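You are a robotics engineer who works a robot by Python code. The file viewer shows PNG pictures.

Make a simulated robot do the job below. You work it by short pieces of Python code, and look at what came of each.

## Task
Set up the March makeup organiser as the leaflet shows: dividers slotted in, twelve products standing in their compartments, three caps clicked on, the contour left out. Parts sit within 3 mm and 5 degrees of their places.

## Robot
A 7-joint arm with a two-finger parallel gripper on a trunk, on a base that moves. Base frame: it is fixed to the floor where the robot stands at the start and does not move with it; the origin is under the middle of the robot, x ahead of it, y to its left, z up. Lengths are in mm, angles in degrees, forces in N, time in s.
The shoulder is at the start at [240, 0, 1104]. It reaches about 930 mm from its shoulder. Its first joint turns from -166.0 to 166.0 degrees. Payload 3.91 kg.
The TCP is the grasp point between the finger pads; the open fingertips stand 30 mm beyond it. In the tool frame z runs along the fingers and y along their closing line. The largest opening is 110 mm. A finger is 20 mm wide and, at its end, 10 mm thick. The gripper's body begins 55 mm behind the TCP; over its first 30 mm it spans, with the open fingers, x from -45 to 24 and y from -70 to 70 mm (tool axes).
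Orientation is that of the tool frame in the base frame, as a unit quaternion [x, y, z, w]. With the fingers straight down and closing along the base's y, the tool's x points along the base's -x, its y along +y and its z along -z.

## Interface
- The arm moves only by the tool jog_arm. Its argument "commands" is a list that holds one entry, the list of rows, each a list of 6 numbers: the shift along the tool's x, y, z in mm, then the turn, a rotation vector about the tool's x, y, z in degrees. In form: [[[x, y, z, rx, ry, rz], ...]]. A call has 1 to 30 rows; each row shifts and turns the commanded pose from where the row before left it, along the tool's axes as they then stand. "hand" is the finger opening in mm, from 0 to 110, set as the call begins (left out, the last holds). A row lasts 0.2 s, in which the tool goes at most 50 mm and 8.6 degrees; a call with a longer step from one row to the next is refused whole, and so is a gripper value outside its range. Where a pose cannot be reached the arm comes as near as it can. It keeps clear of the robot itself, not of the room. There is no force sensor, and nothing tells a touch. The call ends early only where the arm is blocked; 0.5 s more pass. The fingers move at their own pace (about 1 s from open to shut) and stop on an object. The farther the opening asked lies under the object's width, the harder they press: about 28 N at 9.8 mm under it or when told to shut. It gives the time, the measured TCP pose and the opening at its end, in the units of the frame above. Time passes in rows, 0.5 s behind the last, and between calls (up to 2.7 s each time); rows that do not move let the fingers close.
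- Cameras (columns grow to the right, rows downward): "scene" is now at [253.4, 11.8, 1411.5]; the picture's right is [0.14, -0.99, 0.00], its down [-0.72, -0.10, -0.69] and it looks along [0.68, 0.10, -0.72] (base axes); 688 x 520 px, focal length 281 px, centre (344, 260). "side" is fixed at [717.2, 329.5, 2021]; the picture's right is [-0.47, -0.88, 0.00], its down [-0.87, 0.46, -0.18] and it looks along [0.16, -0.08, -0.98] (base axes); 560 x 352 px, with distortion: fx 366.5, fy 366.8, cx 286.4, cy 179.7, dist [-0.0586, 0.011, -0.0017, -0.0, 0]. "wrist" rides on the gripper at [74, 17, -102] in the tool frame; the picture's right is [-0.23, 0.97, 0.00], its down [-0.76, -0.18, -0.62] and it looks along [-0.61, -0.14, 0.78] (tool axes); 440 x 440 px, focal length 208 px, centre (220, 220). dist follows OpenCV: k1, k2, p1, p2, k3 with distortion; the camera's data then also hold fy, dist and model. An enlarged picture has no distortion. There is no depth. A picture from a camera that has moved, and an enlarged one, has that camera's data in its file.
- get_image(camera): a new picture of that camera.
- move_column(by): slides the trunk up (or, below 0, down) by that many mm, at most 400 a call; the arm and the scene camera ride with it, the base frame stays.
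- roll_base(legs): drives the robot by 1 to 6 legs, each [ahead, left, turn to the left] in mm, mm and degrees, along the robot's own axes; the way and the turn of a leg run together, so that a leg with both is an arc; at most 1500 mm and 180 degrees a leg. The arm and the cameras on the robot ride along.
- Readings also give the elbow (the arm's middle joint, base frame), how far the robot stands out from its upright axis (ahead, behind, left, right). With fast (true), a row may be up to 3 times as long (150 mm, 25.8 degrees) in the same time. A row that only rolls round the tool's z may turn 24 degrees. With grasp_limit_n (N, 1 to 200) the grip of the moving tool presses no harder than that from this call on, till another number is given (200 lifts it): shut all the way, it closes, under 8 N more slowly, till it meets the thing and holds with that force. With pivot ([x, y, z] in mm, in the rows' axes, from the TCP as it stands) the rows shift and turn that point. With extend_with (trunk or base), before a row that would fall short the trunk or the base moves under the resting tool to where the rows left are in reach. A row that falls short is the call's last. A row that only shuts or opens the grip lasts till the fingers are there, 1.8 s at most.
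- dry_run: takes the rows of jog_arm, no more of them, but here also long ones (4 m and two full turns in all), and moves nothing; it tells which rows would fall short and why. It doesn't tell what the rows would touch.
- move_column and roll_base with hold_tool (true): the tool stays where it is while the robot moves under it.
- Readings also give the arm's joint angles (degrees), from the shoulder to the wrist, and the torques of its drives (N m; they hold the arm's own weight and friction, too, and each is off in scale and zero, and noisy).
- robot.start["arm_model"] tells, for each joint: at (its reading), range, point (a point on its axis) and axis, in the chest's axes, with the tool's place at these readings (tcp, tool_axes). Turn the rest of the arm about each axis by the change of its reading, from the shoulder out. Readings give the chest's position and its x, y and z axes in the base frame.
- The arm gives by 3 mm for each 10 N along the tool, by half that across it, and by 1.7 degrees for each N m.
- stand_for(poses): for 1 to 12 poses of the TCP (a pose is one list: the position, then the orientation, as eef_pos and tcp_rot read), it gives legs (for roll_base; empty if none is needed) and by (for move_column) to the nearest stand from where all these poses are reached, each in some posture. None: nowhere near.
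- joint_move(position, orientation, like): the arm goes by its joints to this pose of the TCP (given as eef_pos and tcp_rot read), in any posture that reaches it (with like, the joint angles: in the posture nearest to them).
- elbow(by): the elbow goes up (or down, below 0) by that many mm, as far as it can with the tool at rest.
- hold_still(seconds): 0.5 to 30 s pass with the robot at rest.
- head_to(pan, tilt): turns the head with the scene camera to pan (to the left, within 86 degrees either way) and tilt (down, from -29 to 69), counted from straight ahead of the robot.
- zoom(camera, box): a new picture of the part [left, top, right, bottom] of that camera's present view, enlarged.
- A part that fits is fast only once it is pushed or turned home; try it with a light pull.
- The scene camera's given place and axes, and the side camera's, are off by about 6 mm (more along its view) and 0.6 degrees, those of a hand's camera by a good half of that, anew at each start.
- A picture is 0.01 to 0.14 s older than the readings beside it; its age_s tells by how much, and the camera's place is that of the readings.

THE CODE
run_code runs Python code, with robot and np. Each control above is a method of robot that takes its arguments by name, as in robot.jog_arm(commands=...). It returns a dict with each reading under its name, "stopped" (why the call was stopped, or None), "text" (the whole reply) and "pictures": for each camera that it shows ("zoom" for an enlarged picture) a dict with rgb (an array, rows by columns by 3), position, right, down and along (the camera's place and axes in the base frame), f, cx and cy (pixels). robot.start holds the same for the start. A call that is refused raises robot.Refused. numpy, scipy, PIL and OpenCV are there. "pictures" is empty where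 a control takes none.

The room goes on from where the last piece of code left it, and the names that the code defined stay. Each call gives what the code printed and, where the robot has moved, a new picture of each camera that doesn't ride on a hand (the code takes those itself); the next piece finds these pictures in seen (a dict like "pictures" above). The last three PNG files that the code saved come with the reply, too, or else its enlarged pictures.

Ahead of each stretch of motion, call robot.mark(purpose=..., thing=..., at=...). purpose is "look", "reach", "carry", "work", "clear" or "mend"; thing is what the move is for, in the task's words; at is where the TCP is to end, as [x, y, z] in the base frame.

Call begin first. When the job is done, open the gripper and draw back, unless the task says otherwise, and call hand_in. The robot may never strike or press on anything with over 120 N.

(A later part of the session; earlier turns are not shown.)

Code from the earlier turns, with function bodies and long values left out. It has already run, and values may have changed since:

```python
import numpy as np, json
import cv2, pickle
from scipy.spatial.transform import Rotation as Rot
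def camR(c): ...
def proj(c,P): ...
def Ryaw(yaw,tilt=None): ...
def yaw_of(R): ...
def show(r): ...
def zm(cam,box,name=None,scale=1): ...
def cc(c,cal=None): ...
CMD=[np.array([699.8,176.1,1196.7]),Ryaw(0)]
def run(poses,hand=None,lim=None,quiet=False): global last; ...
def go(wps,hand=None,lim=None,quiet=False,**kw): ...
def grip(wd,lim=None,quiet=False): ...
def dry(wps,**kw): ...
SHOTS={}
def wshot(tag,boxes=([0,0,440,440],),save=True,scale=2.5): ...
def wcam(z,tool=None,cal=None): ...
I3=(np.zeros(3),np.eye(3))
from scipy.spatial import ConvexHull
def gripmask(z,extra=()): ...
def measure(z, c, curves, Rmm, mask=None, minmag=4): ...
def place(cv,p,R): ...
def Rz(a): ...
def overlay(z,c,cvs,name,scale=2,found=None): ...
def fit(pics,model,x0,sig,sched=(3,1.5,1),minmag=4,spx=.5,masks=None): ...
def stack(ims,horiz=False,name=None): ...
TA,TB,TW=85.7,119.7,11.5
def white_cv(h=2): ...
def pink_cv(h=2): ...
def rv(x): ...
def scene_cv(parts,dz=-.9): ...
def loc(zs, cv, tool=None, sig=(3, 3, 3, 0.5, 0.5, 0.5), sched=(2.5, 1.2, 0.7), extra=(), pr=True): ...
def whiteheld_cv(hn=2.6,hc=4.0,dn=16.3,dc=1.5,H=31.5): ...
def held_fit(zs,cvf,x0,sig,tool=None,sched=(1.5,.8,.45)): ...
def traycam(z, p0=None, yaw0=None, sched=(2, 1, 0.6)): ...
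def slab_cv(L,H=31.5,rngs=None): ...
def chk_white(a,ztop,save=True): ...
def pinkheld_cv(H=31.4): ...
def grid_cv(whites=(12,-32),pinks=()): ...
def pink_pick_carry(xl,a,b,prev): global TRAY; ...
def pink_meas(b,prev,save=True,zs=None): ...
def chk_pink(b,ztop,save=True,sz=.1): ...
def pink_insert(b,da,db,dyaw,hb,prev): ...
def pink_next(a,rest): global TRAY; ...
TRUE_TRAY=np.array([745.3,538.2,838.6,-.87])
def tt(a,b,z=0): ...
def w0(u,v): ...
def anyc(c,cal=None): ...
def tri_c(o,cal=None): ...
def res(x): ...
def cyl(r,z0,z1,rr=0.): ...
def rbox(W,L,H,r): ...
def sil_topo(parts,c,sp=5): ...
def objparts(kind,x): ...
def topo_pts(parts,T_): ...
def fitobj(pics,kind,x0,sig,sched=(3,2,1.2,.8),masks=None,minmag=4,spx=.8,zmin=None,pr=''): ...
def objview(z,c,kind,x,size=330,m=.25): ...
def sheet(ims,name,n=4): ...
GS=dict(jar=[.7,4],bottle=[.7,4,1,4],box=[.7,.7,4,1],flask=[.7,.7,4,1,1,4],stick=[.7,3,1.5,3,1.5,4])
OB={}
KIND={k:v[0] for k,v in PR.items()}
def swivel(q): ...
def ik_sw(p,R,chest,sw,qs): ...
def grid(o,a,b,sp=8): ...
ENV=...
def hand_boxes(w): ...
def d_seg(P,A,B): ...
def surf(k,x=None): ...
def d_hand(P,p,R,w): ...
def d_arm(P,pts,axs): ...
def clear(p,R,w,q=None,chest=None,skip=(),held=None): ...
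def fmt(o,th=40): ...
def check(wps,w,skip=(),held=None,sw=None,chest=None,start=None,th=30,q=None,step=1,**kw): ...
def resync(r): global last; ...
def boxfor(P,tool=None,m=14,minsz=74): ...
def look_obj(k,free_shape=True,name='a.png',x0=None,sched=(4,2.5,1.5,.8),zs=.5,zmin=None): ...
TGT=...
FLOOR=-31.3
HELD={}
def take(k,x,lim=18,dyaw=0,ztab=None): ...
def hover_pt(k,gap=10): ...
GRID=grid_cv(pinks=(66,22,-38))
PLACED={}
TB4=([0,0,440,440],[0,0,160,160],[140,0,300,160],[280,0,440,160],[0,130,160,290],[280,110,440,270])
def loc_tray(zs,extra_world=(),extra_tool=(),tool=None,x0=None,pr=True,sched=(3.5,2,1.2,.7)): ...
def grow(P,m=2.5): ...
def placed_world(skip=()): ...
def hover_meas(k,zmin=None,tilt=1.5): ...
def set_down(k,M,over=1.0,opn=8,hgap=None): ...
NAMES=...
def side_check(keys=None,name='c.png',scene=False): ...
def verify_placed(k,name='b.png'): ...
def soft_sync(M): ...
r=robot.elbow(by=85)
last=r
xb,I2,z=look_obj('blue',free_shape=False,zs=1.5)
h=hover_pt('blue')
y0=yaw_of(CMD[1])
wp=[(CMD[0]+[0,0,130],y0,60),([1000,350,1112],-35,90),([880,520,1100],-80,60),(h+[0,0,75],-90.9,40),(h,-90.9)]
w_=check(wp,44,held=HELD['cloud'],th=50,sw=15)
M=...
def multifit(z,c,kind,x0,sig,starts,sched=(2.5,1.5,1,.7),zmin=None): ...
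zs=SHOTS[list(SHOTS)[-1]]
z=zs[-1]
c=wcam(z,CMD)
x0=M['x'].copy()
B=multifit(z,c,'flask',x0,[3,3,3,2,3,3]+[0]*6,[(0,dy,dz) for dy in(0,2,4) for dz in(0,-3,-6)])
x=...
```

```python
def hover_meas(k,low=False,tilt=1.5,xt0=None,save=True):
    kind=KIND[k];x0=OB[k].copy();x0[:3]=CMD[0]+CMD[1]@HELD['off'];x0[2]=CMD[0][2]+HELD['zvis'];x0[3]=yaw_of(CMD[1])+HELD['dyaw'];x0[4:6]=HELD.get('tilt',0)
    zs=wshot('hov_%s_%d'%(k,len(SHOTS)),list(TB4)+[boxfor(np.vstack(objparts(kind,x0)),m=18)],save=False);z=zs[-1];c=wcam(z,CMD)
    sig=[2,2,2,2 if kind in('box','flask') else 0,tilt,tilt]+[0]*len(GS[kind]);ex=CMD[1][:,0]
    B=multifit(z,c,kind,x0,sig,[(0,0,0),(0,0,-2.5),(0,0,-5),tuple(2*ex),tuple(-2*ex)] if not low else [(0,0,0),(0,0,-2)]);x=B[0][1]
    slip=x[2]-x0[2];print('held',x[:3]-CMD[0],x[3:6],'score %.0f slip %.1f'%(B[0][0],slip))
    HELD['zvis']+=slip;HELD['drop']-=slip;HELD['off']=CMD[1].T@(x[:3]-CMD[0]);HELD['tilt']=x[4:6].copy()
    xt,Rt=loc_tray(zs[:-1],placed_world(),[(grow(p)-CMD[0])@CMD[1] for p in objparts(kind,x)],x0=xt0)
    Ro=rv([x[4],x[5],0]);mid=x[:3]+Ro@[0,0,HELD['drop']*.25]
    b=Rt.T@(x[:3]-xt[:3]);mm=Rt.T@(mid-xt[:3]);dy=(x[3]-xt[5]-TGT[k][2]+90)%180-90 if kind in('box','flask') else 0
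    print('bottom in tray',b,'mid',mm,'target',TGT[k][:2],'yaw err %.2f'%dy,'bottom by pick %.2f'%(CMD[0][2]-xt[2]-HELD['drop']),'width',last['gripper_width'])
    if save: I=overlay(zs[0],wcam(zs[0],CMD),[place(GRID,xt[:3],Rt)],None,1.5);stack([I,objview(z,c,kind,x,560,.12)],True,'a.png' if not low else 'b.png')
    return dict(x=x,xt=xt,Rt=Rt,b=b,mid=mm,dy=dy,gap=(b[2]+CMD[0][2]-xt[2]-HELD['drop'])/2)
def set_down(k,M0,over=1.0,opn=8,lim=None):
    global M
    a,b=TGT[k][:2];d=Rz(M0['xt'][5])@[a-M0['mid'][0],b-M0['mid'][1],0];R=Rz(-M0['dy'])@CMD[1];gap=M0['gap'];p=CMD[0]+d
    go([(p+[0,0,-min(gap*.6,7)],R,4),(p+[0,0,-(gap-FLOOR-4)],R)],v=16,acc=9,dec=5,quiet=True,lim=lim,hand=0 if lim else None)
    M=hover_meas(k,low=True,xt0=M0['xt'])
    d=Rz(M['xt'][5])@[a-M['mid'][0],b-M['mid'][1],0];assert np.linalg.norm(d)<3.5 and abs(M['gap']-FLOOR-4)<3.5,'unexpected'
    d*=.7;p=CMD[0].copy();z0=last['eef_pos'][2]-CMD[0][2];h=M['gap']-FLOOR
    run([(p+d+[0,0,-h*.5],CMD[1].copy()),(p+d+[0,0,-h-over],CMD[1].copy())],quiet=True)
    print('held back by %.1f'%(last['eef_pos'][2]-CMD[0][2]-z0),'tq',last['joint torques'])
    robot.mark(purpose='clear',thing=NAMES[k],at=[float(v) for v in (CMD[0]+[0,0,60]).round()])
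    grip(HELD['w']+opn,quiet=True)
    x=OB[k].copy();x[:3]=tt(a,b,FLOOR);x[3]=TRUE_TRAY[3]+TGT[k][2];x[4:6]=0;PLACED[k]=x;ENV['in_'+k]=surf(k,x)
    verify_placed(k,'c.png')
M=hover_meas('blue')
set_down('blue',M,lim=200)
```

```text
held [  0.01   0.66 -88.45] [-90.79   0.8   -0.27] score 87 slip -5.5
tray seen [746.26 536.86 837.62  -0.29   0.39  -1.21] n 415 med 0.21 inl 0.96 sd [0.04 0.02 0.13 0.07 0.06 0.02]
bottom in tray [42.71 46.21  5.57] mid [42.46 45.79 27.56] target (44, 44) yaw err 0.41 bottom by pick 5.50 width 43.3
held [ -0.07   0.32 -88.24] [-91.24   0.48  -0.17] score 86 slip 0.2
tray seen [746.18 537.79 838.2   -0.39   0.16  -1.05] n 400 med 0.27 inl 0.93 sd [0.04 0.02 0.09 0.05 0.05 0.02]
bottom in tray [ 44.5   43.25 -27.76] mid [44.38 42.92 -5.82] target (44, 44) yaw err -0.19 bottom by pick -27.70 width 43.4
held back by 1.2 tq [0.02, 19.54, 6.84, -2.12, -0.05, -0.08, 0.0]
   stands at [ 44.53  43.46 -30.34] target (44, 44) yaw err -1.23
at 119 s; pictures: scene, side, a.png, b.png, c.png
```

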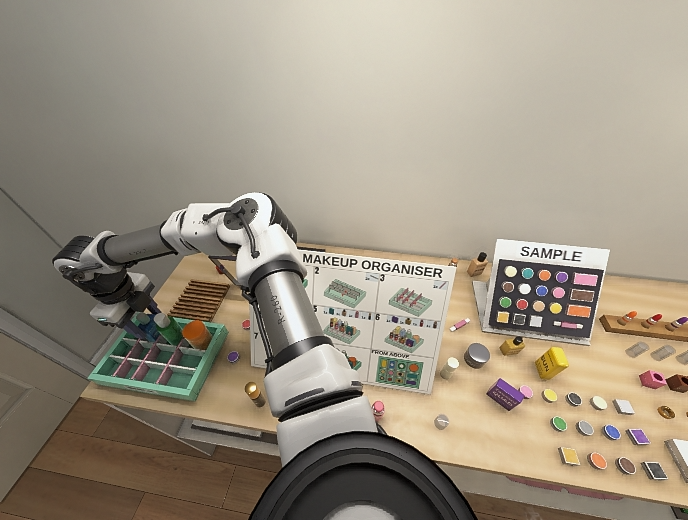

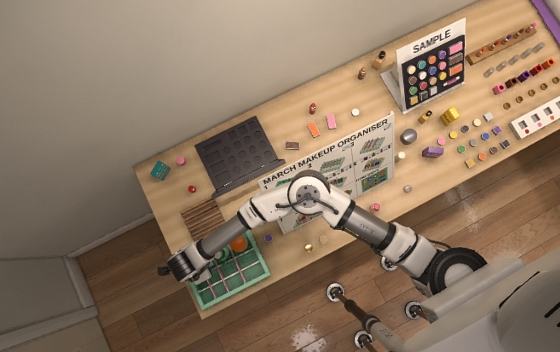

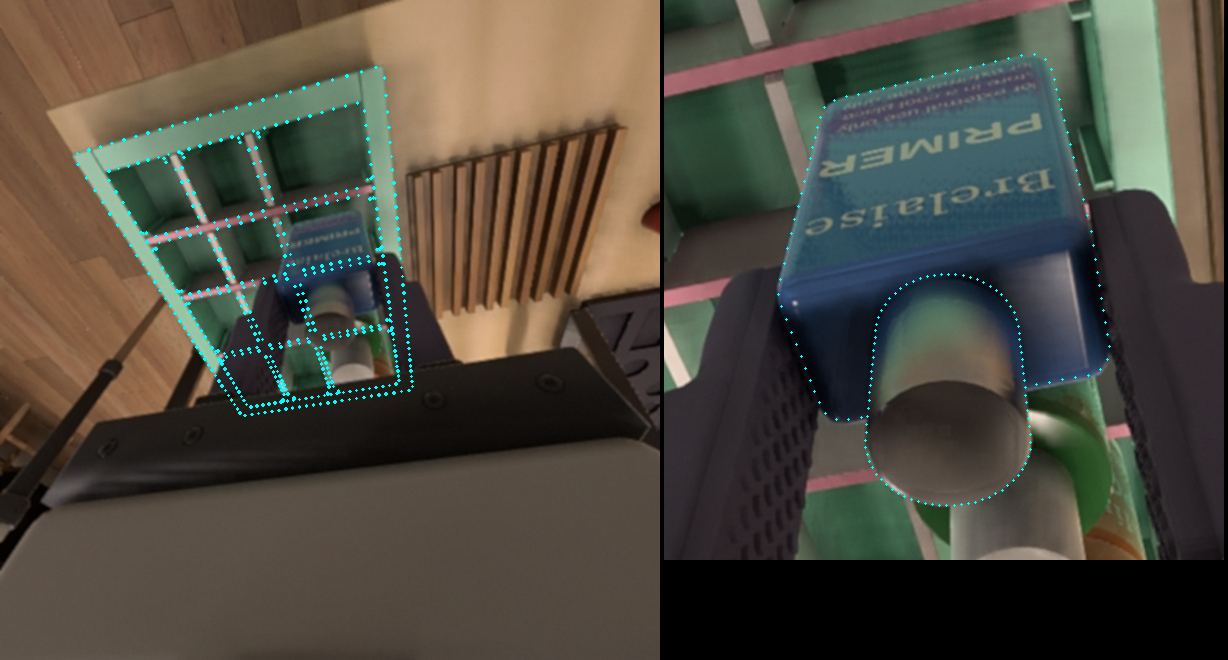

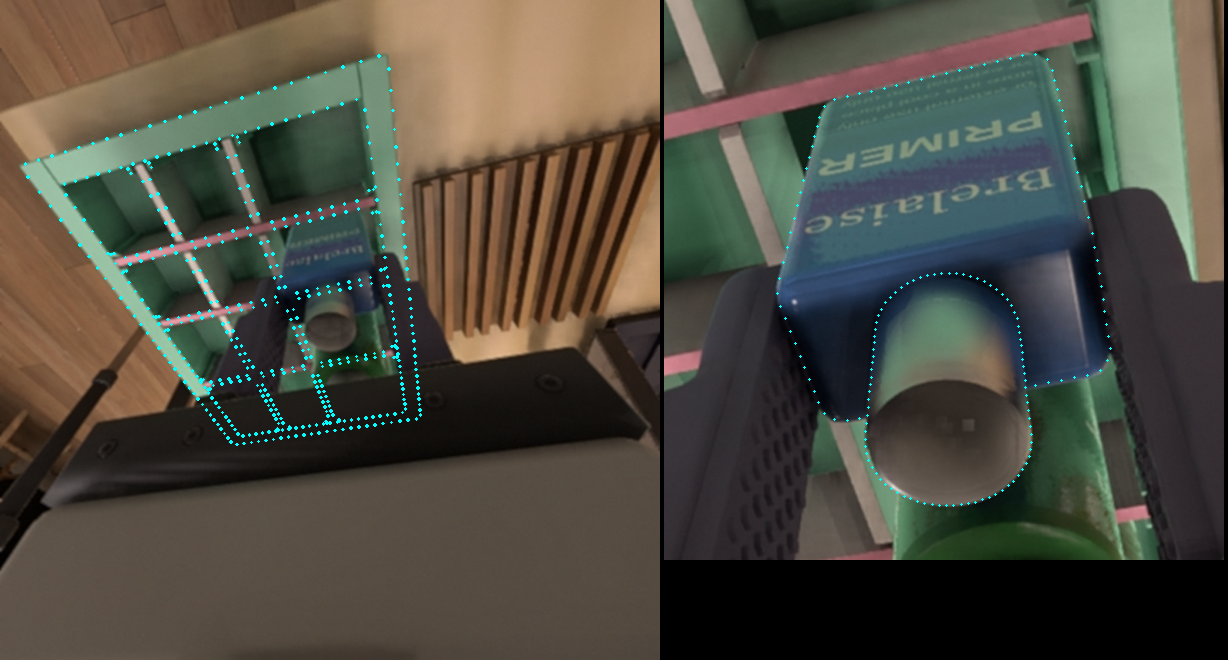

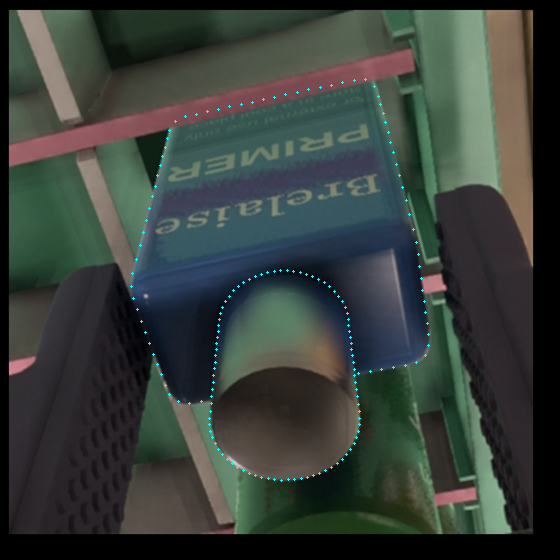

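```python
import inspect
def hover_meas(k,low=False,tilt=1.5,xt0=None,save=True):
    kind=KIND[k];x0=OB[k].copy();x0[:3]=CMD[0]+CMD[1]@HELD['off'];x0[2]=CMD[0][2]+HELD['zvis'];x0[3]=yaw_of(CMD[1])+HELD['dyaw'];x0[4:6]=HELD.get('tilt',0)
    zs=wshot('hov_%s_%d'%(k,len(SHOTS)),list(TB4)+[boxfor(np.vstack(objparts(kind,x0)),m=18)],save=False);z=zs[-1];c=wcam(z,CMD)
    yw=kind in('box','flask');ex=CMD[1][:,0]
    if low: B=multifit(z,c,kind,x0,[.15,.15,1.5,0,0,0]+[0]*len(GS[kind]),[(0,0,0),(0,0,-2)],zmin=x0[2]+22)
    else: B=multifit(z,c,kind,x0,[2,2,2,2*yw,tilt,tilt]+[0]*len(GS[kind]),[(0,0,0),(0,0,-2.5),(0,0,-5),tuple(2*ex),tuple(-2*ex)])
    x=B[0][1];slip=x[2]-x0[2];print('held',x[:3]-CMD[0],x[3:6],'score %.0f slip %.1f'%(B[0][0],slip))
    HELD['zvis']+=slip;HELD['drop']-=slip;HELD['off']=CMD[1].T@(x[:3]-CMD[0]);HELD['tilt']=x[4:6].copy();HELD['dyaw']=x[3]-yaw_of(CMD[1])
    xt,Rt=loc_tray(zs[:-1],placed_world(),[(grow(p)-CMD[0])@CMD[1] for p in objparts(kind,x)],x0=xt0)
    Ro=rv([x[4],x[5],0]);mid=x[:3]+Ro@[0,0,HELD['drop']*.25]
    b=Rt.T@(x[:3]-xt[:3]);mm=Rt.T@(mid-xt[:3]);dy=(x[3]-xt[5]-TGT[k][2]+90)%180-90 if yw else 0
    print('bottom in tray',b,'mid',mm,'target',TGT[k][:2],'yaw err %.2f'%dy,'bottom by pick %.2f'%(CMD[0][2]-xt[2]-HELD['drop']),'width',last['gripper_width'])
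    if save and not low: I=overlay(zs[0],wcam(zs[0],CMD),[place(GRID,xt[:3],Rt)],None,1.5);stack([I,objview(z,c,kind,x,560,.12)],True,'a.png')
    return dict(x=x,xt=xt,Rt=Rt,b=b,mid=mm,dy=dy,gap=(b[2]+CMD[0][2]-xt[2]-HELD['drop'])/2)
def safe(w_,th=18,ign=('tray','in_')): return min(v for k,v in w_.items() if not any(i in k for i in ign))>th
s_=OB['sun']
wp=[(CMD[0]+[0,0,90],-90.9,40),([780,350,1040],-90,80),([775,-120,1040],-88,80),([s_[0],s_[1],990],s_[3],40),([s_[0],s_[1],945],s_[3])]
w_=check(wp,60,th=50)
if safe(w_):
    robot.mark(purpose='reach',thing=NAMES['sun'],at=[832,-360,884])
    go(wp,hand=60);print('swivel',swivel(last['joint angles']))
    xs,I2,z=look_obj('sun')
    o_=side_check()
```

```text
26 rows; sw 21 ikerr 0.0 qmin [ -24.   99. -109.   76.  -76.   74.  -98.] qmax [102. 114. -80. 141. -67.  79.  12.] {'hand-in_blue': 7, 'hand-in_green': 31, 'hand-leaflet': 34, 'hand-sun': 36, 'hand-tray': 36}
t 125.0 p [ 830.2 -363.   942.7] yaw -87.25 tilt [ 0.41 -0.07] w 60.2 stopped None
   q [97.2, 89.0, -90.2, 94.3, -90.6, 89.9, -95.7] elbow [472.4, -308.5, 1148.5] base [240.6, 52.0, -0.2] chest [384.9, 52.4, 1156.7] tq [-0.22, 18.07, 8.15, -0.05, -0.01, -0.16, 0.03]
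   meas-cmd [-1.94 -2.6  -2.3 ] [ 0.41 -0.07 -0.11]
swivel -0.5757122494917994
sun [ 832.27 -361.3   799.82  -88.32    0.      0.     24.98   43.48   78.52    4.37] n [84] med 0.44 inl 0.69 sd [0.08 0.18 0.47 0.3 ]
   vs map [ 0.13 -0.89 -0.17 -1.19]
side: tray [745.35 538.41 838.61  -0.92] 427 0.25
   orange: off by (0.9, -0.0) mm, 0.0 deg
   green: off by (-0.8, -1.3) mm, 0.0 deg
   blue: off by (1.0, 0.9) mm, 0.0 deg
at 125 s; pictures: scene, side, a.png, c.png
```

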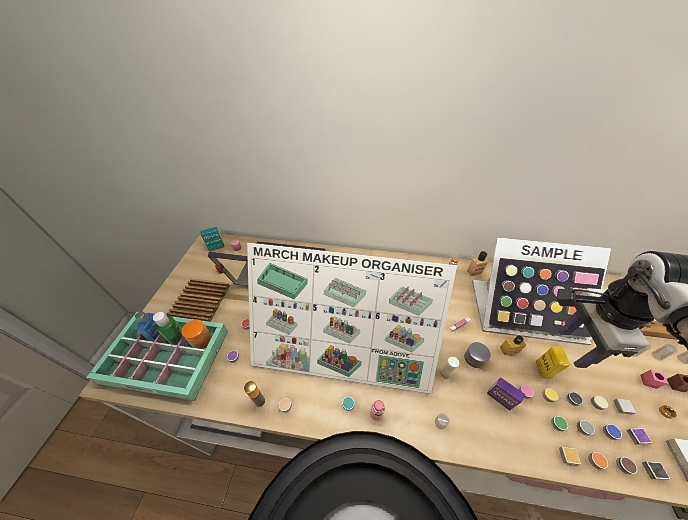

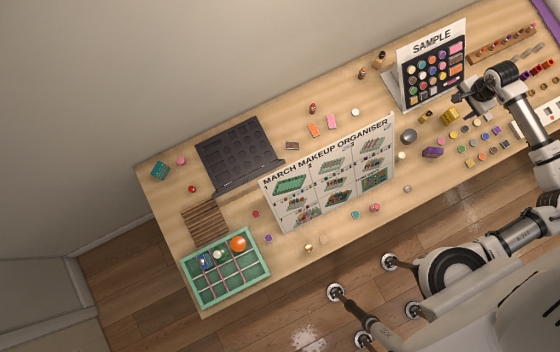

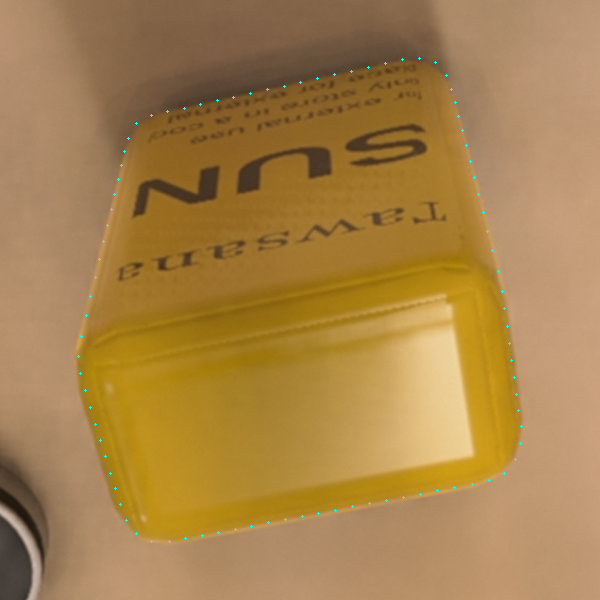

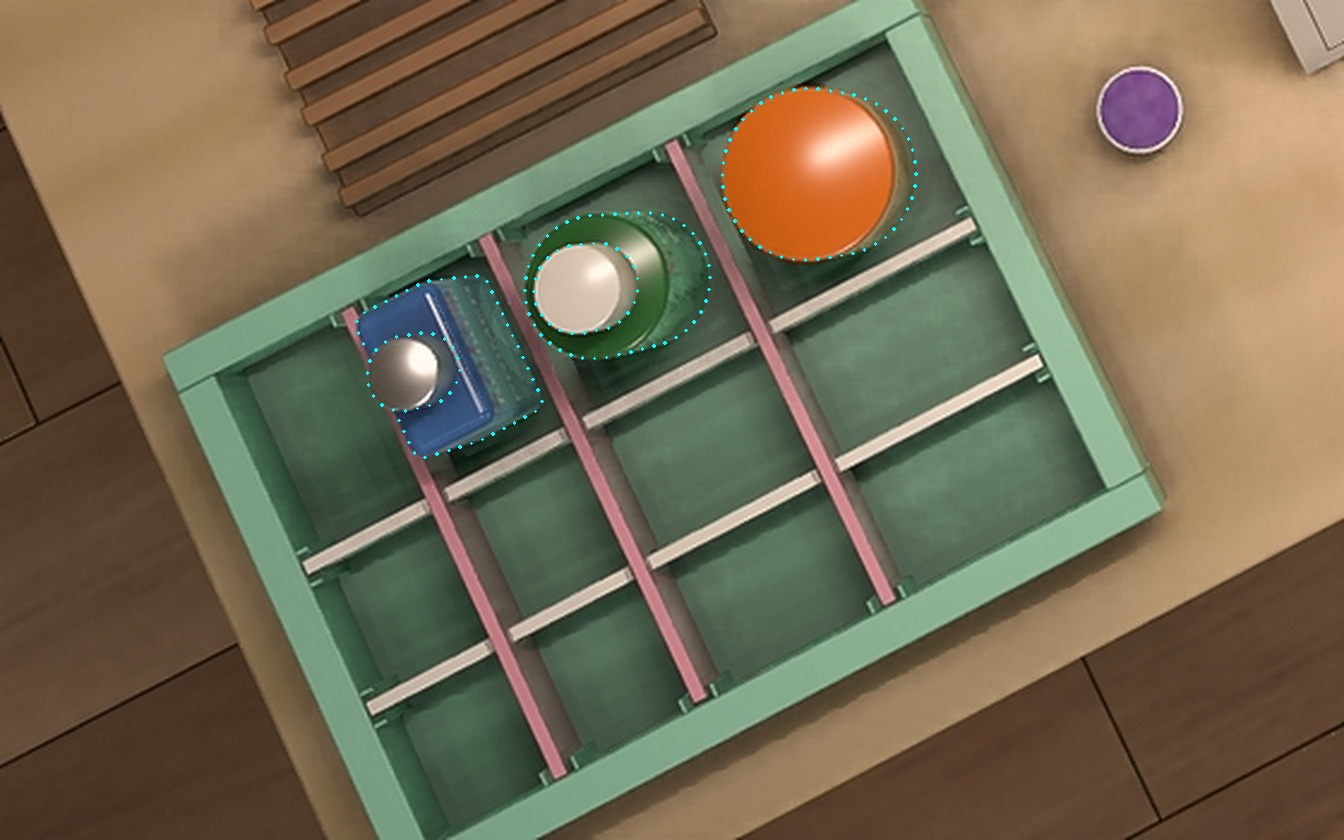

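```python
def look2(k,x0,name='a.png',shape=.25,zs=1.):
    kind=KIND[k];x0=np.array(x0,float);x0[2]=799.7-(last['eef_pos'][2]-CMD[0][2])*.8
    z=wshot('%s_%d'%(k,len(SHOTS)),[boxfor(np.vstack(objparts(kind,x0)),m=18)],save=False)[0];c=wcam(z,CMD)
    sig=[3,3,zs,3 if kind in('box','flask') else 0,0,0]+[g*shape for g in GS[kind]]
    B=multifit(z,c,kind,x0,sig,[(0,0),(2,0),(-2,0),(0,2),(0,-2)],sched=(2.5,1.5,1,.7));x=B[0][1]
    print(k,x,'score',[round(b[0]) for b in B],'obj-tool',x[:3]-CMD[0])
    if name: objview(z,c,kind,x,560,.12).save(name)
    return x
OB['sun'][6:]=[25,44,79.5,4.3]
go([([xs[0]-.3,xs[1]+.5,884],-87.8)])
x=look2('sun',np.r_[xs[:6],OB['sun'][6:]])
```

```text
t 126.3 p [ 829.4 -362.8  883.2] yaw -87.73 tilt [ 0. -0.] w 60.2 stopped None
   q [97.3, 85.1, -95.1, 93.8, -95.2, 85.3, -95.5] elbow [472.2, -306.7, 1121.6] base [240.6, 52.0, -0.2] chest [384.8, 52.4, 1156.7] tq [0.09, 17.43, 8.19, 0.25, 0.07, -0.01, 0.0]
   meas-cmd [-2.57 -2.   -0.8 ] [0.   0.   0.07]
sun [ 833.8  -362.68  799.53  -88.54    0.      0.     24.87   44.07   77.46    4.54] score [57, 50, 50, 50, 33] obj-tool [  1.84  -1.88 -84.47]
at 126 s; pictures: scene, side, a.png
```

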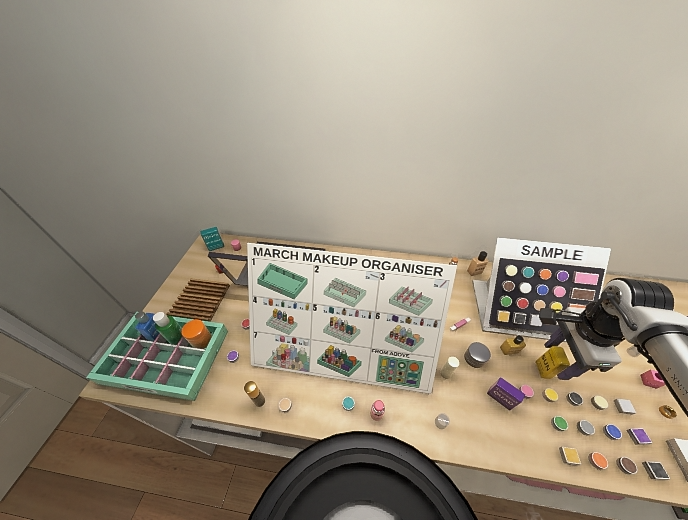

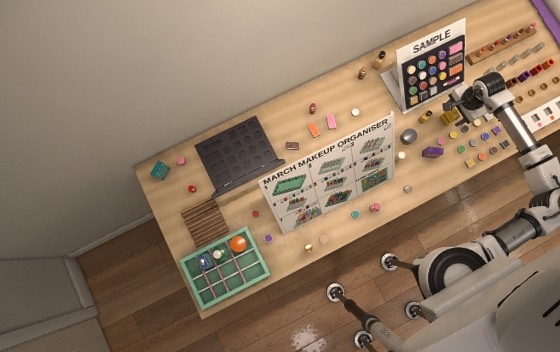

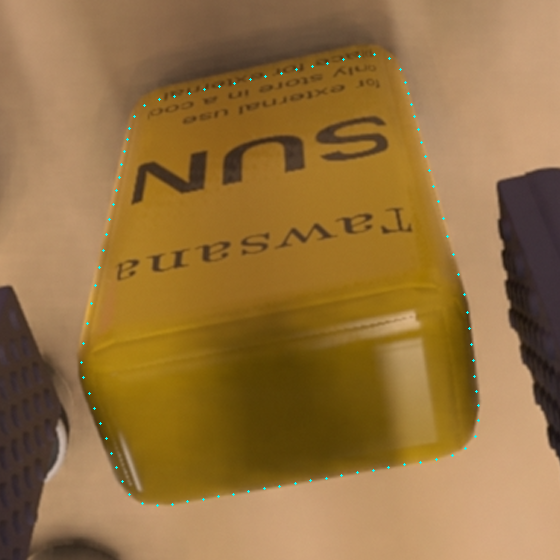

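```python
OB['sun'][6:]=[25,44,80.4,4.5]
x=look2('sun',np.r_[833.8,-360.3,800,-88.5,0,0,OB['sun'][6:]],shape=0,zs=.5,name='b.png')
assert np.linalg.norm(x[:2]-CMD[0][:2])<3.5
take('sun',x,lim=200);HELD['dyaw']=0
h=hover_pt('sun',12);y0=yaw_of(CMD[1])
wp=[(CMD[0]+[0,0,110],y0,60),([775,-130,1070],-89,80),([775,380,1070],-90,80),(h+[0,0,110],-90.9,40),(h,-90.9)]
w_=check(wp,44,held=HELD['cloud'],th=50)
if safe(w_):
    robot.mark(purpose='carry',thing=NAMES['sun'],at=[float(v) for v in tt(44,88,FLOOR+HELD['drop']).round()])
    go(wp,acc=14);print('swivel',swivel(last['joint angles']))
    M=hover_meas('sun')
```

```text
sun [ 833.76 -361.28  798.34  -88.37    0.      0.     25.     44.     80.4     4.5 ] score [46, 45, 44, 44, 44] obj-tool [  1.79  -0.49 -85.66]
grip width 43.3
29 rows; sw -0 ikerr 0.0 qmin [-30.  86. -94.  63. -95.  86. -95.] qmax [101.  98. -69. 140. -69.  98.  16.] {'held-tray': 14, 'held-in_blue': 19, 'hand-in_blue': 31, 'held-glow': 34, 'held-leaflet': 38, 'hand-glow': 38}
t 134.3 p [793.2 623.3 935.5] yaw -90.81 tilt [ 0. -0.] w 43.3 stopped None
   q [-30.7, 95.5, -101.8, 63.7, -79.9, 81.9, 3.8] elbow [777.6, 266.6, 1181.8] base [240.6, 52.0, -0.2] chest [384.4, 52.6, 1158.4] tq [-0.42, 21.94, 6.82, -1.87, -0.07, -0.17, 0.02]
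   meas-cmd [ 2.57 -2.22  0.4 ] [0.   0.   0.09]
swivel 12.951623258019058
held [ -0.29  -0.36 -86.17] [-92.03   0.26   0.37] score 38 slip -0.5
tray seen [741.9  538.67 836.94  -0.18   0.58  -1.  ] n 302 med 0.21 inl 0.96 sd [0.07 0.04 0.2  0.09 0.1  0.03]
bottom in tray [46.79 87.28 12.77] mid [46.72 87.12 34.02] target (44, 88) yaw err -1.02 bottom by pick 13.16 width 43.3
at 134 s; pictures: scene, side, b.png, a.png
```

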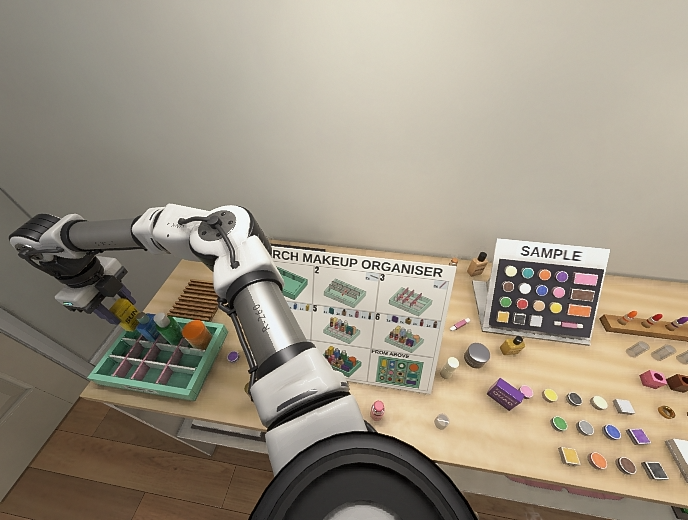

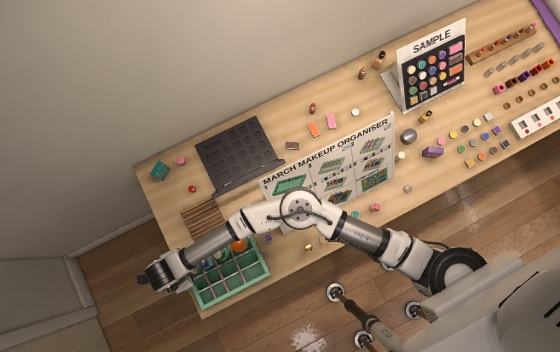

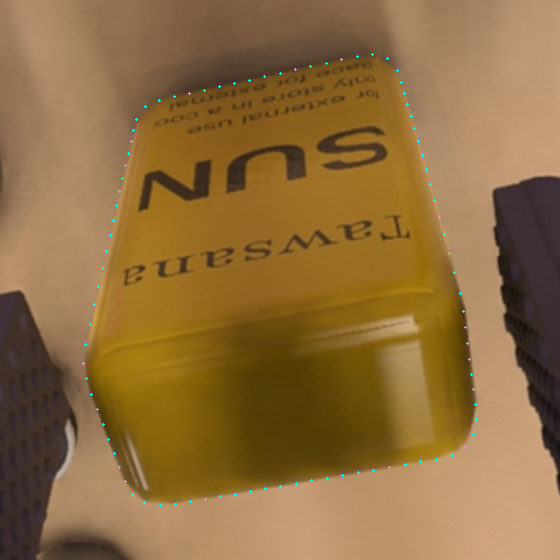

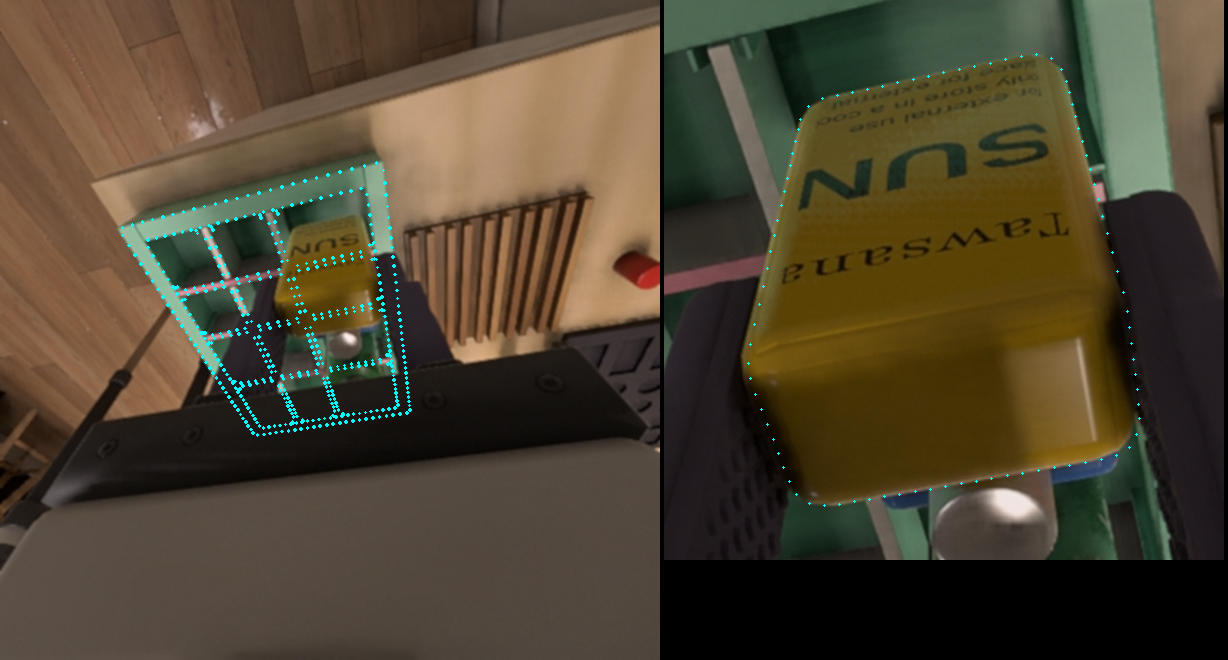

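```python
M['dy']*=.5
set_down('sun',M)
wp=[(CMD[0]+[0,0,85],yaw_of(CMD[1]),30),([850,615,1010],-60)]
w_=check(wp,52,th=40)
if safe(w_): go(wp)
t=OB['teal']
for by in(340,380,420):
    check([([t[0],t[1],960],t[3],30),([t[0],t[1],882],t[3])],68,skip=('teal',),chest=[389,by,1158],sw=8,q=[25,95,-100,100,-85,80,-40],th=50,step=2)
```

```text
held [ -0.37  -0.31 -86.11] [-91.52   0.26   0.37] score 19 slip 0.1
tray seen [743.88 538.93 837.83  -1.16  -1.48  -0.31] n 184 med 0.23 inl 0.96 sd [0.12 0.08 0.31 0.1  0.18 0.05]
bottom in tray [ 42.47  88.02 -28.45] mid [43.16 87.49 -7.23] target (44, 88) yaw err -1.21 bottom by pick -27.94 width 43.3
held back by 1.6 tq [0.38, 22.49, 6.67, -1.37, -0.05, -0.2, 0.04]
   stands at [ 44.77  88.42 -31.64] target (44, 88) yaw err 0.04
9 rows; sw 13 ikerr 0.0 qmin [ -32.   93. -103.   54.  -81.   79.  -37.] qmax [-30. 100. -99.  63. -76.  89.   4.] {'hand-in_sun': 2, 'hand-in_blue': 23, 'hand-tray': 32}
t 139.4 p [ 848.3  615.3 1011.1] yaw -59.84 tilt [0.06 0.1 ] w 51.5 stopped None
   q [-30.1, 99.3, -97.2, 54.5, -78.2, 89.5, -36.3] elbow [775.6, 261.3, 1212.6] base [240.6, 52.0, -0.2] chest [384.4, 52.7, 1158.4] tq [-0.58, 22.28, 5.98, -2.01, -0.06, -0.13, -0.02]
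   meas-cmd [-1.7  0.3  1.1] [0.06 0.1  0.16]
17 rows; sw 8 ikerr 0.0 qmin [   3.   88. -100.   48.  -85.   81. -168.] qmax [ 20. 101. -89. 112. -80.  87. -30.] {'arm-wall': 12, 'hand-wall': 19, 'arm-leaflet': 20, 'hand-pinkcap': 30}
17 rows; sw 8 ikerr 0.0 qmin [   9.   88. -100.   55.  -86.   81. -168.] qmax [ 26. 101. -88. 117. -80.  87. -32.] {'arm-wall': 12, 'hand-wall': 19, 'arm-leaflet': 22, 'hand-pinkcap': 30}
17 rows; sw 8 ikerr 0.0 qmin [  15.   89. -100.   59.  -86.   81. -169.] qmax [ 33. 101. -87. 121. -79.  87. -34.] {'arm-wall': 11, 'hand-wall': 19, 'arm-leaflet': 27, 'hand-pinkcap': 30}
at 139 s; pictures: scene, side, c.png
```

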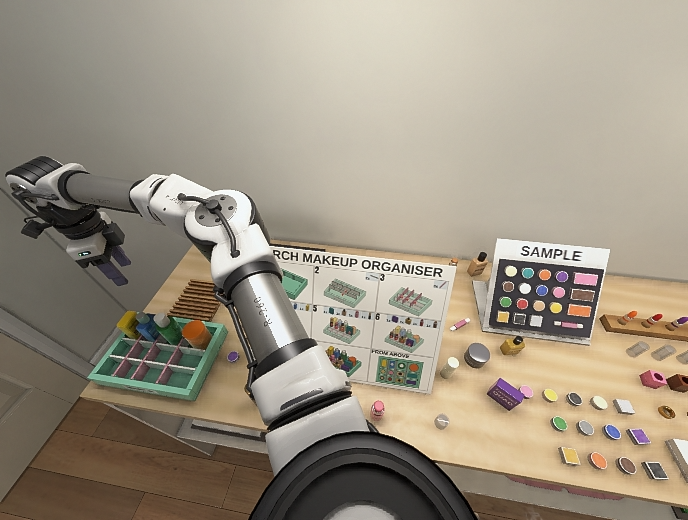

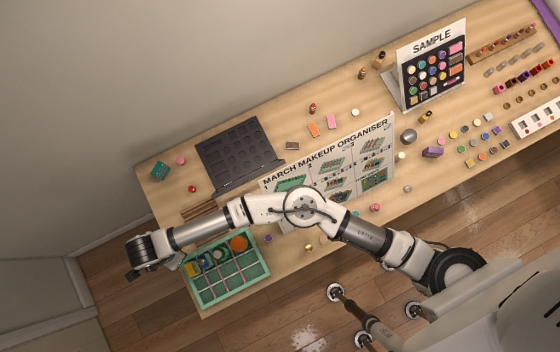

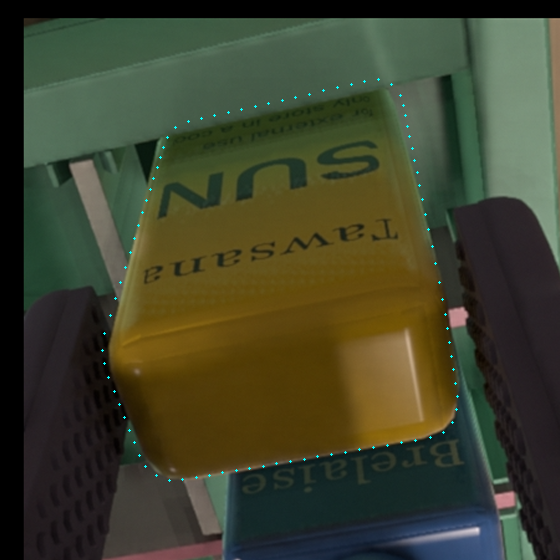

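```python
def loc_tray(zs,extra_world=(),extra_tool=(),tool=None,x0=None,pr=True,sched=(3.5,2,1.2,.7)):
    tool=tool or CMD;pics=[(z,wcam(z,tool)) for z in zs];ex=list(extra_tool)+[(P-tool[0])@tool[1] for P in extra_world]
    c0=wcam(zs[0],I3);ex=[P for P in ex if ((P-c0['position'])@camR(c0))[:,2].min()>5]
    m=lambda x,c:place(GRID,x[:3],rv([x[3],x[4],0])@Rz(x[5]))
    pm,Rm=zs[0]['meas'];e=-np.degrees(Rot.from_matrix(Rm@tool[1].T).as_rotvec())
    x0=np.r_[TRUE_TRAY[:3]-(pm-tool[0])*.8,e[:2],TRUE_TRAY[3]+e[2]]
    x,i=fit(pics,m,x0,(3,3,3,.025,.025,.1),sched,masks=[gripmask(z,ex) for z in zs])
    if pr: print('tray seen',x,'n',i['n'],'med %.2f inl %.2f'%(i['med'],i['inl']),'vs reading',(x-x0)[:3])
    return x,rv([x[3],x[4],0])@Rz(x[5])
def RL(yaw,lean): return Ryaw(yaw)@rv([0,-lean,0])
robot.mark(purpose='reach',thing=NAMES['teal'],at=[1124,587,882])
r=robot.roll_base(legs=[[0,330,0]],hold_tool=True);resync(r);print(r['text'][:200]);print('swivel',swivel(r['joint angles']))
R_=RL(t[3],6)
wp=[([t[0]-15,t[1]-5,1000],R_,30),([t[0],t[1],945],R_)]
check(wp,68,th=50);check(wp+[([t[0],t[1],880],R_)],68,skip=('teal',),th=50);dry(wp+[([t[0],t[1],880],R_)])
```

```text
t 146.4 p [ 849.9  612.6 1011. ] yaw -60.26 tilt [0.16 0.04] w 51.5 stopped None
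   q [26.7, 104.5, -89.7, 117.3, -76.9, 83.6, -30.3] elbow [810.3, 253.2, 1246.1] base [247.5, 384.9, -0.2] chest [386.7, 382.0, 1157.7] tq [0.08, 14.8, 7.48, -2.65, 0.01, -0.03, 0.02]
   resync [ 850.27  612.68 1010.61] -60.27608150980923 cam-eef [ 1.23  0.27 -1.29]
time: 146.4
eef_pos: [849.9, 612.6, 1011.0]
tcp_rot: [0.502, 0.865, 0.001, -0.001]
gripper_width: 51.5
joint angles: [26.7, 104.5, -89.7, 117.3, -76.9, 83.6, -30.3]
joint torques: [0.08, 14.8, 7.48, -
swivel 12.32357578227481
17 rows; sw 12 ikerr 0.0 qmin [  14.   96. -101.   63.  -82.   77. -165.] qmax [ 27. 104. -90. 117. -77.  84. -33.] {'hand-wall': 24, 'arm-wall': 29, 'hand-teal': 40}
18 rows; sw 12 ikerr 0.0 qmin [  13.   91. -104.   62.  -84.   72. -165.] qmax [ 27. 104. -90. 117. -77.  84. -33.] {'hand-wall': 24, 'arm-leaflet': 29, 'arm-wall': 29, 'hand-pinkcap': 30}
18 rows
every row is in reach
at 146 s; pictures: scene, side
```

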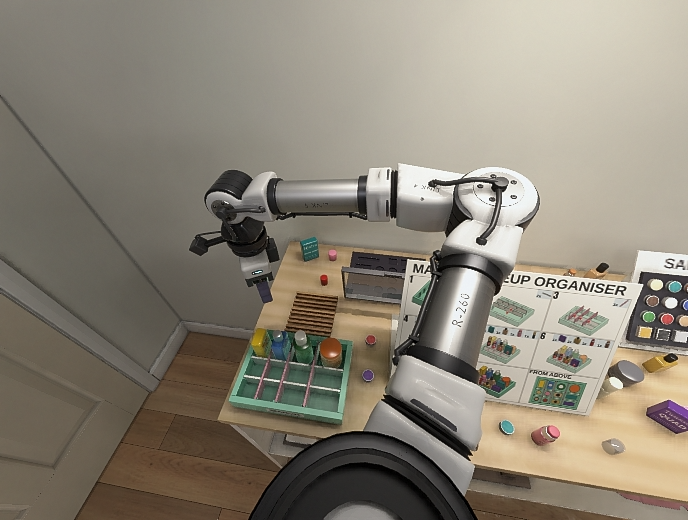

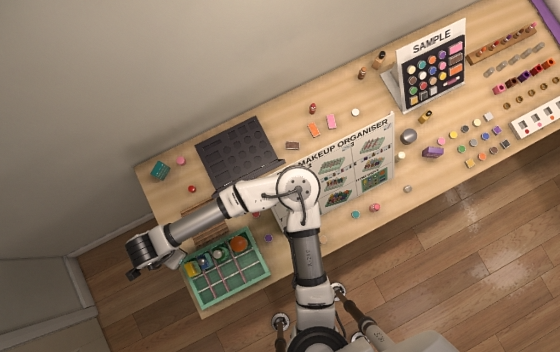

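```python
go(wp,hand=68);print('swivel',swivel(last['joint angles']))
xt_=look2('teal',OB['teal'],name='b.png',shape=.15)
o_=side_check(['sun'])
R_=RL(xt_[3],6);p=np.r_[xt_[:2]+R_[:2,0]*1.8,880]
w_=check([(p,R_)],68,skip=('teal',),th=50)
if safe(w_,15):
    go([(p,R_)]);x=look2('teal',xt_,shape=.15)
```

```text
t 150.3 p [1123.1  586.3  946.8] yaw 33.65 tilt [ 3.52 -4.91] w 68.7 stopped None
   q [13.9, 91.5, -93.8, 63.4, -88.3, 81.3, -164.5] elbow [845.6, 325.3, 1162.3] base [247.5, 384.8, -0.2] chest [386.8, 382.2, 1157.9] tq [0.17, 21.84, 7.0, -0.88, -0.04, -0.25, -0.03]
   meas-cmd [-1.31 -1.1   1.8 ] [0.2  0.07 0.19]
swivel 4.054369974916454
teal [1124.52  587.13  797.53   33.58    0.      0.     23.94   51.71   74.93    3.8 ] score [79, 79, 79, 79, 79] obj-tool [   0.1    -0.27 -147.47]
side: tray [745.34 538.36 838.61  -0.93] 405 0.28
   sun: off by (-0.3, 1.1) mm, 0.1 deg
5 rows; sw 4 ikerr 0.0 qmin [  14.   87.  -97.   63.  -92.   77. -164.] qmax [  14.   91.  -94.   64.  -89.   81. -164.] {'arm-leaflet': 11, 'hand-wall': 25, 'hand-pinkcap': 28, 'arm-wall': 29}
at 150 s; pictures: scene, side, b.png, c.png
```

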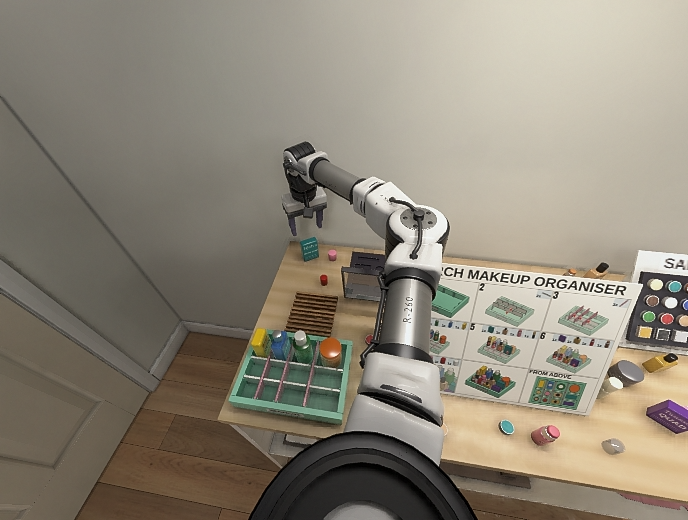

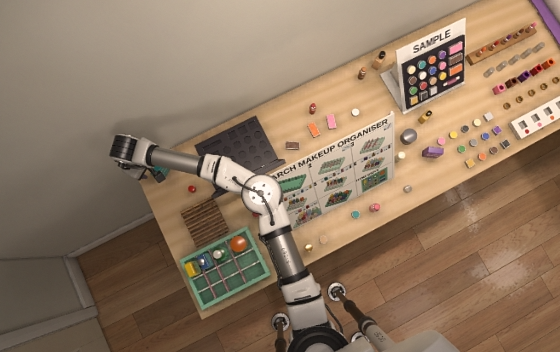

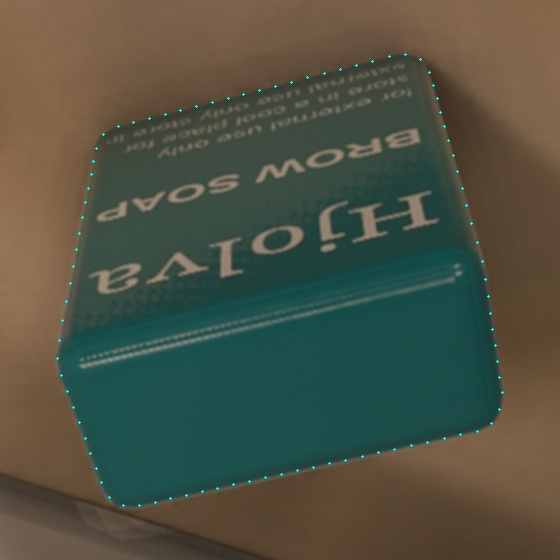

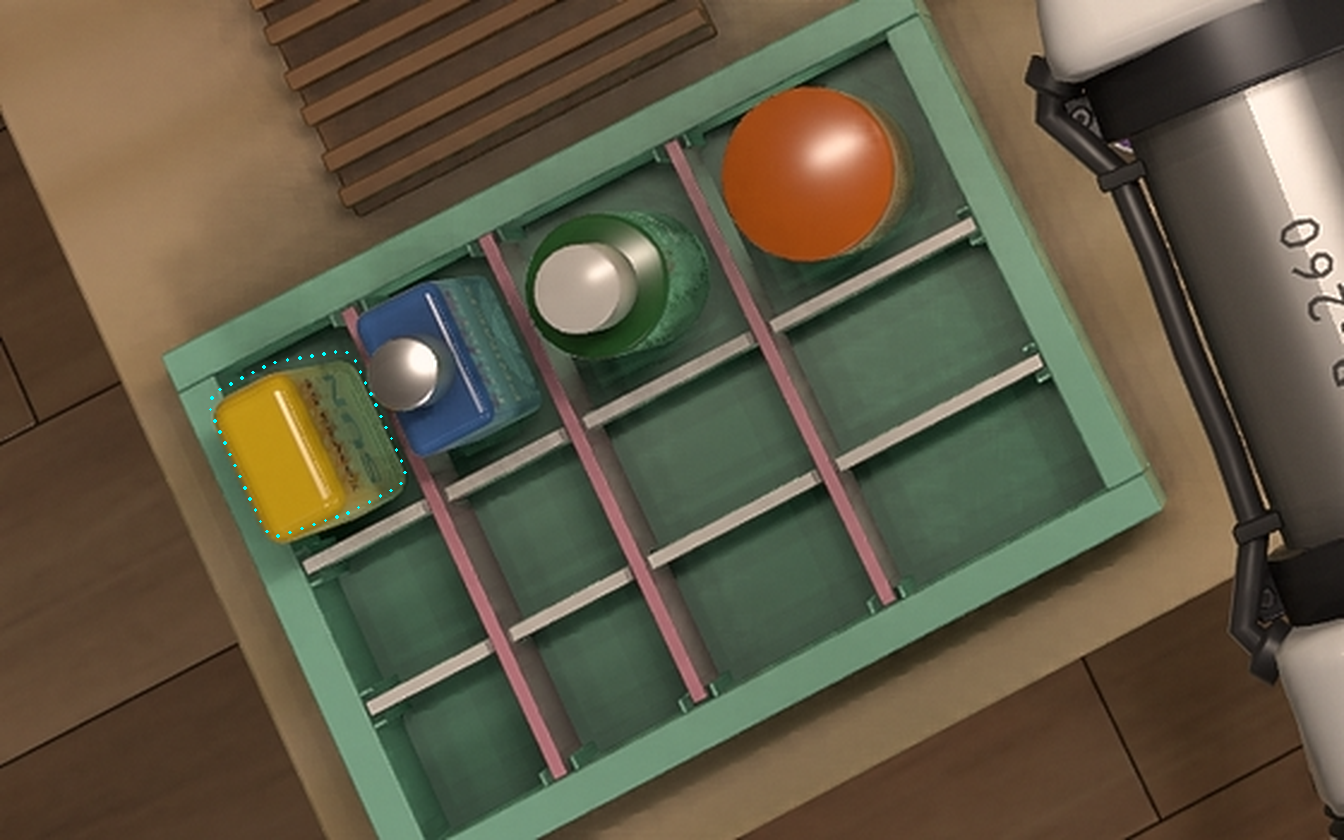

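```python
def wmask(z,c,L):
    m=np.zeros(z['rgb'].shape[:2],np.uint8)
    for P in L:
        q=proj(c,P);cv2.fillConvexPoly(m,q[ConvexHull(q).vertices].astype(np.int32),1)
    return m
def tray_camera(z,six=False):
    c=cc(z);x,i=fit([(z,c)],lambda x,c:place(GRID,x[:3],Rz(x[3])),np.r_[TRUE_TRAY],[3,3,.02 if z['cam']=='side' else 2,.5],(2.5,1.5,1,.6),masks=[wmask(z,c,placed_world())])
    print(z['cam'],'tray',x,i['n'],'%.2f'%i['med']);R=Rz(TRUE_TRAY[3]-x[3]);d=dict(c);d['position']=R@(c['position']-x[:3])+TRUE_TRAY[:3];d['right'],d['down'],d['along']=(R@camR(c)).T;return d
def scenebox(P,m=6):
    s=robot.get_image(camera='scene')['pictures']['scene'];s['cam']='scene';q=proj(cc(s),P);lo=np.maximum(q.min(0)-m,0);hi=np.minimum(q.max(0)+m,[688,520]);return [int(lo[0]),int(lo[1]),int(hi[0]),int(hi[1])]
def survey(keys=None,scene=True,names=('b.png','c.png'),hfree=1.0,side=True):
    pics=[]
    if side: E=zm('side',[174,226,274,308]);pics.append((E,tray_camera(E)))
    if scene:
        E=zm('scene',scenebox(np.array([tt(a,b,z) for a in(TA,-TA) for b in(TB,-TB) for z in(0,60)])));pics.append((E,tray_camera(E)))
    out={}
    for k in keys or PLACED:
        kind=KIND[k];x0=PLACED[k].copy();x0[:3]=tt(TGT[k][0],TGT[k][1],FLOOR) if k in TGT else x0[:3];ms=[]
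        for z,c in pics:
            d0=np.linalg.norm((x0[:3]-c['position'])[:2])
            ms.append(wmask(z,c,[grow(p,1.2) for j in PLACED if j!=k and np.linalg.norm((PLACED[j][:3]-c['position'])[:2])<d0 for p in objparts(KIND[j],PLACED[j])]))
        best=[]
        for d in((0,0),(2.5,0),(-2.5,0),(0,2.5),(0,-2.5)):
            x1=x0.copy();x1[:2]+=d
            y=fitobj(pics,kind,x1,[3,3,hfree if len(pics)>1 else 0,2 if kind in('box','flask') else 0,0,0]+[0]*len(GS[kind]),sched=(2,1.3,.9),pr=None,zmin=TRUE_TRAY[2]+1,masks=ms);sc=0
            for (z,c),m in zip(pics,ms):
                parts=objparts(kind,y);cv=topo_pts(parts,sil_topo(parts,c));cv=cv+(cv[0][:,2]>TRUE_TRAY[2]+1,)
                i,uv,n=measure(z,c,cv,.9,m);r=((proj(c,cv[0][i])-uv)*n).sum(1);sc+=np.exp(-.5*(r/.6)**2).sum()
            best.append((sc,y))
        sc,y=max(best,key=lambda t:t[0]);out[k]=y;e=Rz(TRUE_TRAY[3]).T@(y[:3]-x0[:3])
        print('   %-7s off by (%.1f, %.1f, %.1f) mm, %.1f deg'%(k,e[0],e[1],e[2],y[3]-x0[3]),[round(b[0]) for b in best])
    for (z,c),n in zip(pics,names):
        cvs=[topo_pts(objparts(KIND[k],y),sil_topo(objparts(KIND[k],y),c))[0] for k,y in out.items()];overlay(z,c,[P[P[:,2]>TRUE_TRAY[2]] for P in cvs],n,2.2 if z['cam']=='side' else 1.8)
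    return out
o_=survey()
```

```text
side tray [745.4  538.38 838.61  -0.94] 409 0.28
scene tray [744.63 537.47 840.35  -0.93] 333 0.26
   orange  off by (1.0, 0.1, 0.2) mm, 0.0 deg [51, 52, 49, 50, 51]
   green   off by (-0.8, -1.3, 0.4) mm, 0.0 deg [77, 30, 78, 25, 78]
   blue    off by (1.1, 0.9, 0.6) mm, 0.4 deg [60, 54, 58, 58, 19]
   sun     off by (-3.0, 1.1, -0.4) mm, 1.7 deg [25, 25, 41, 40, 9]
at 150 s; pictures: b.png, c.png
```

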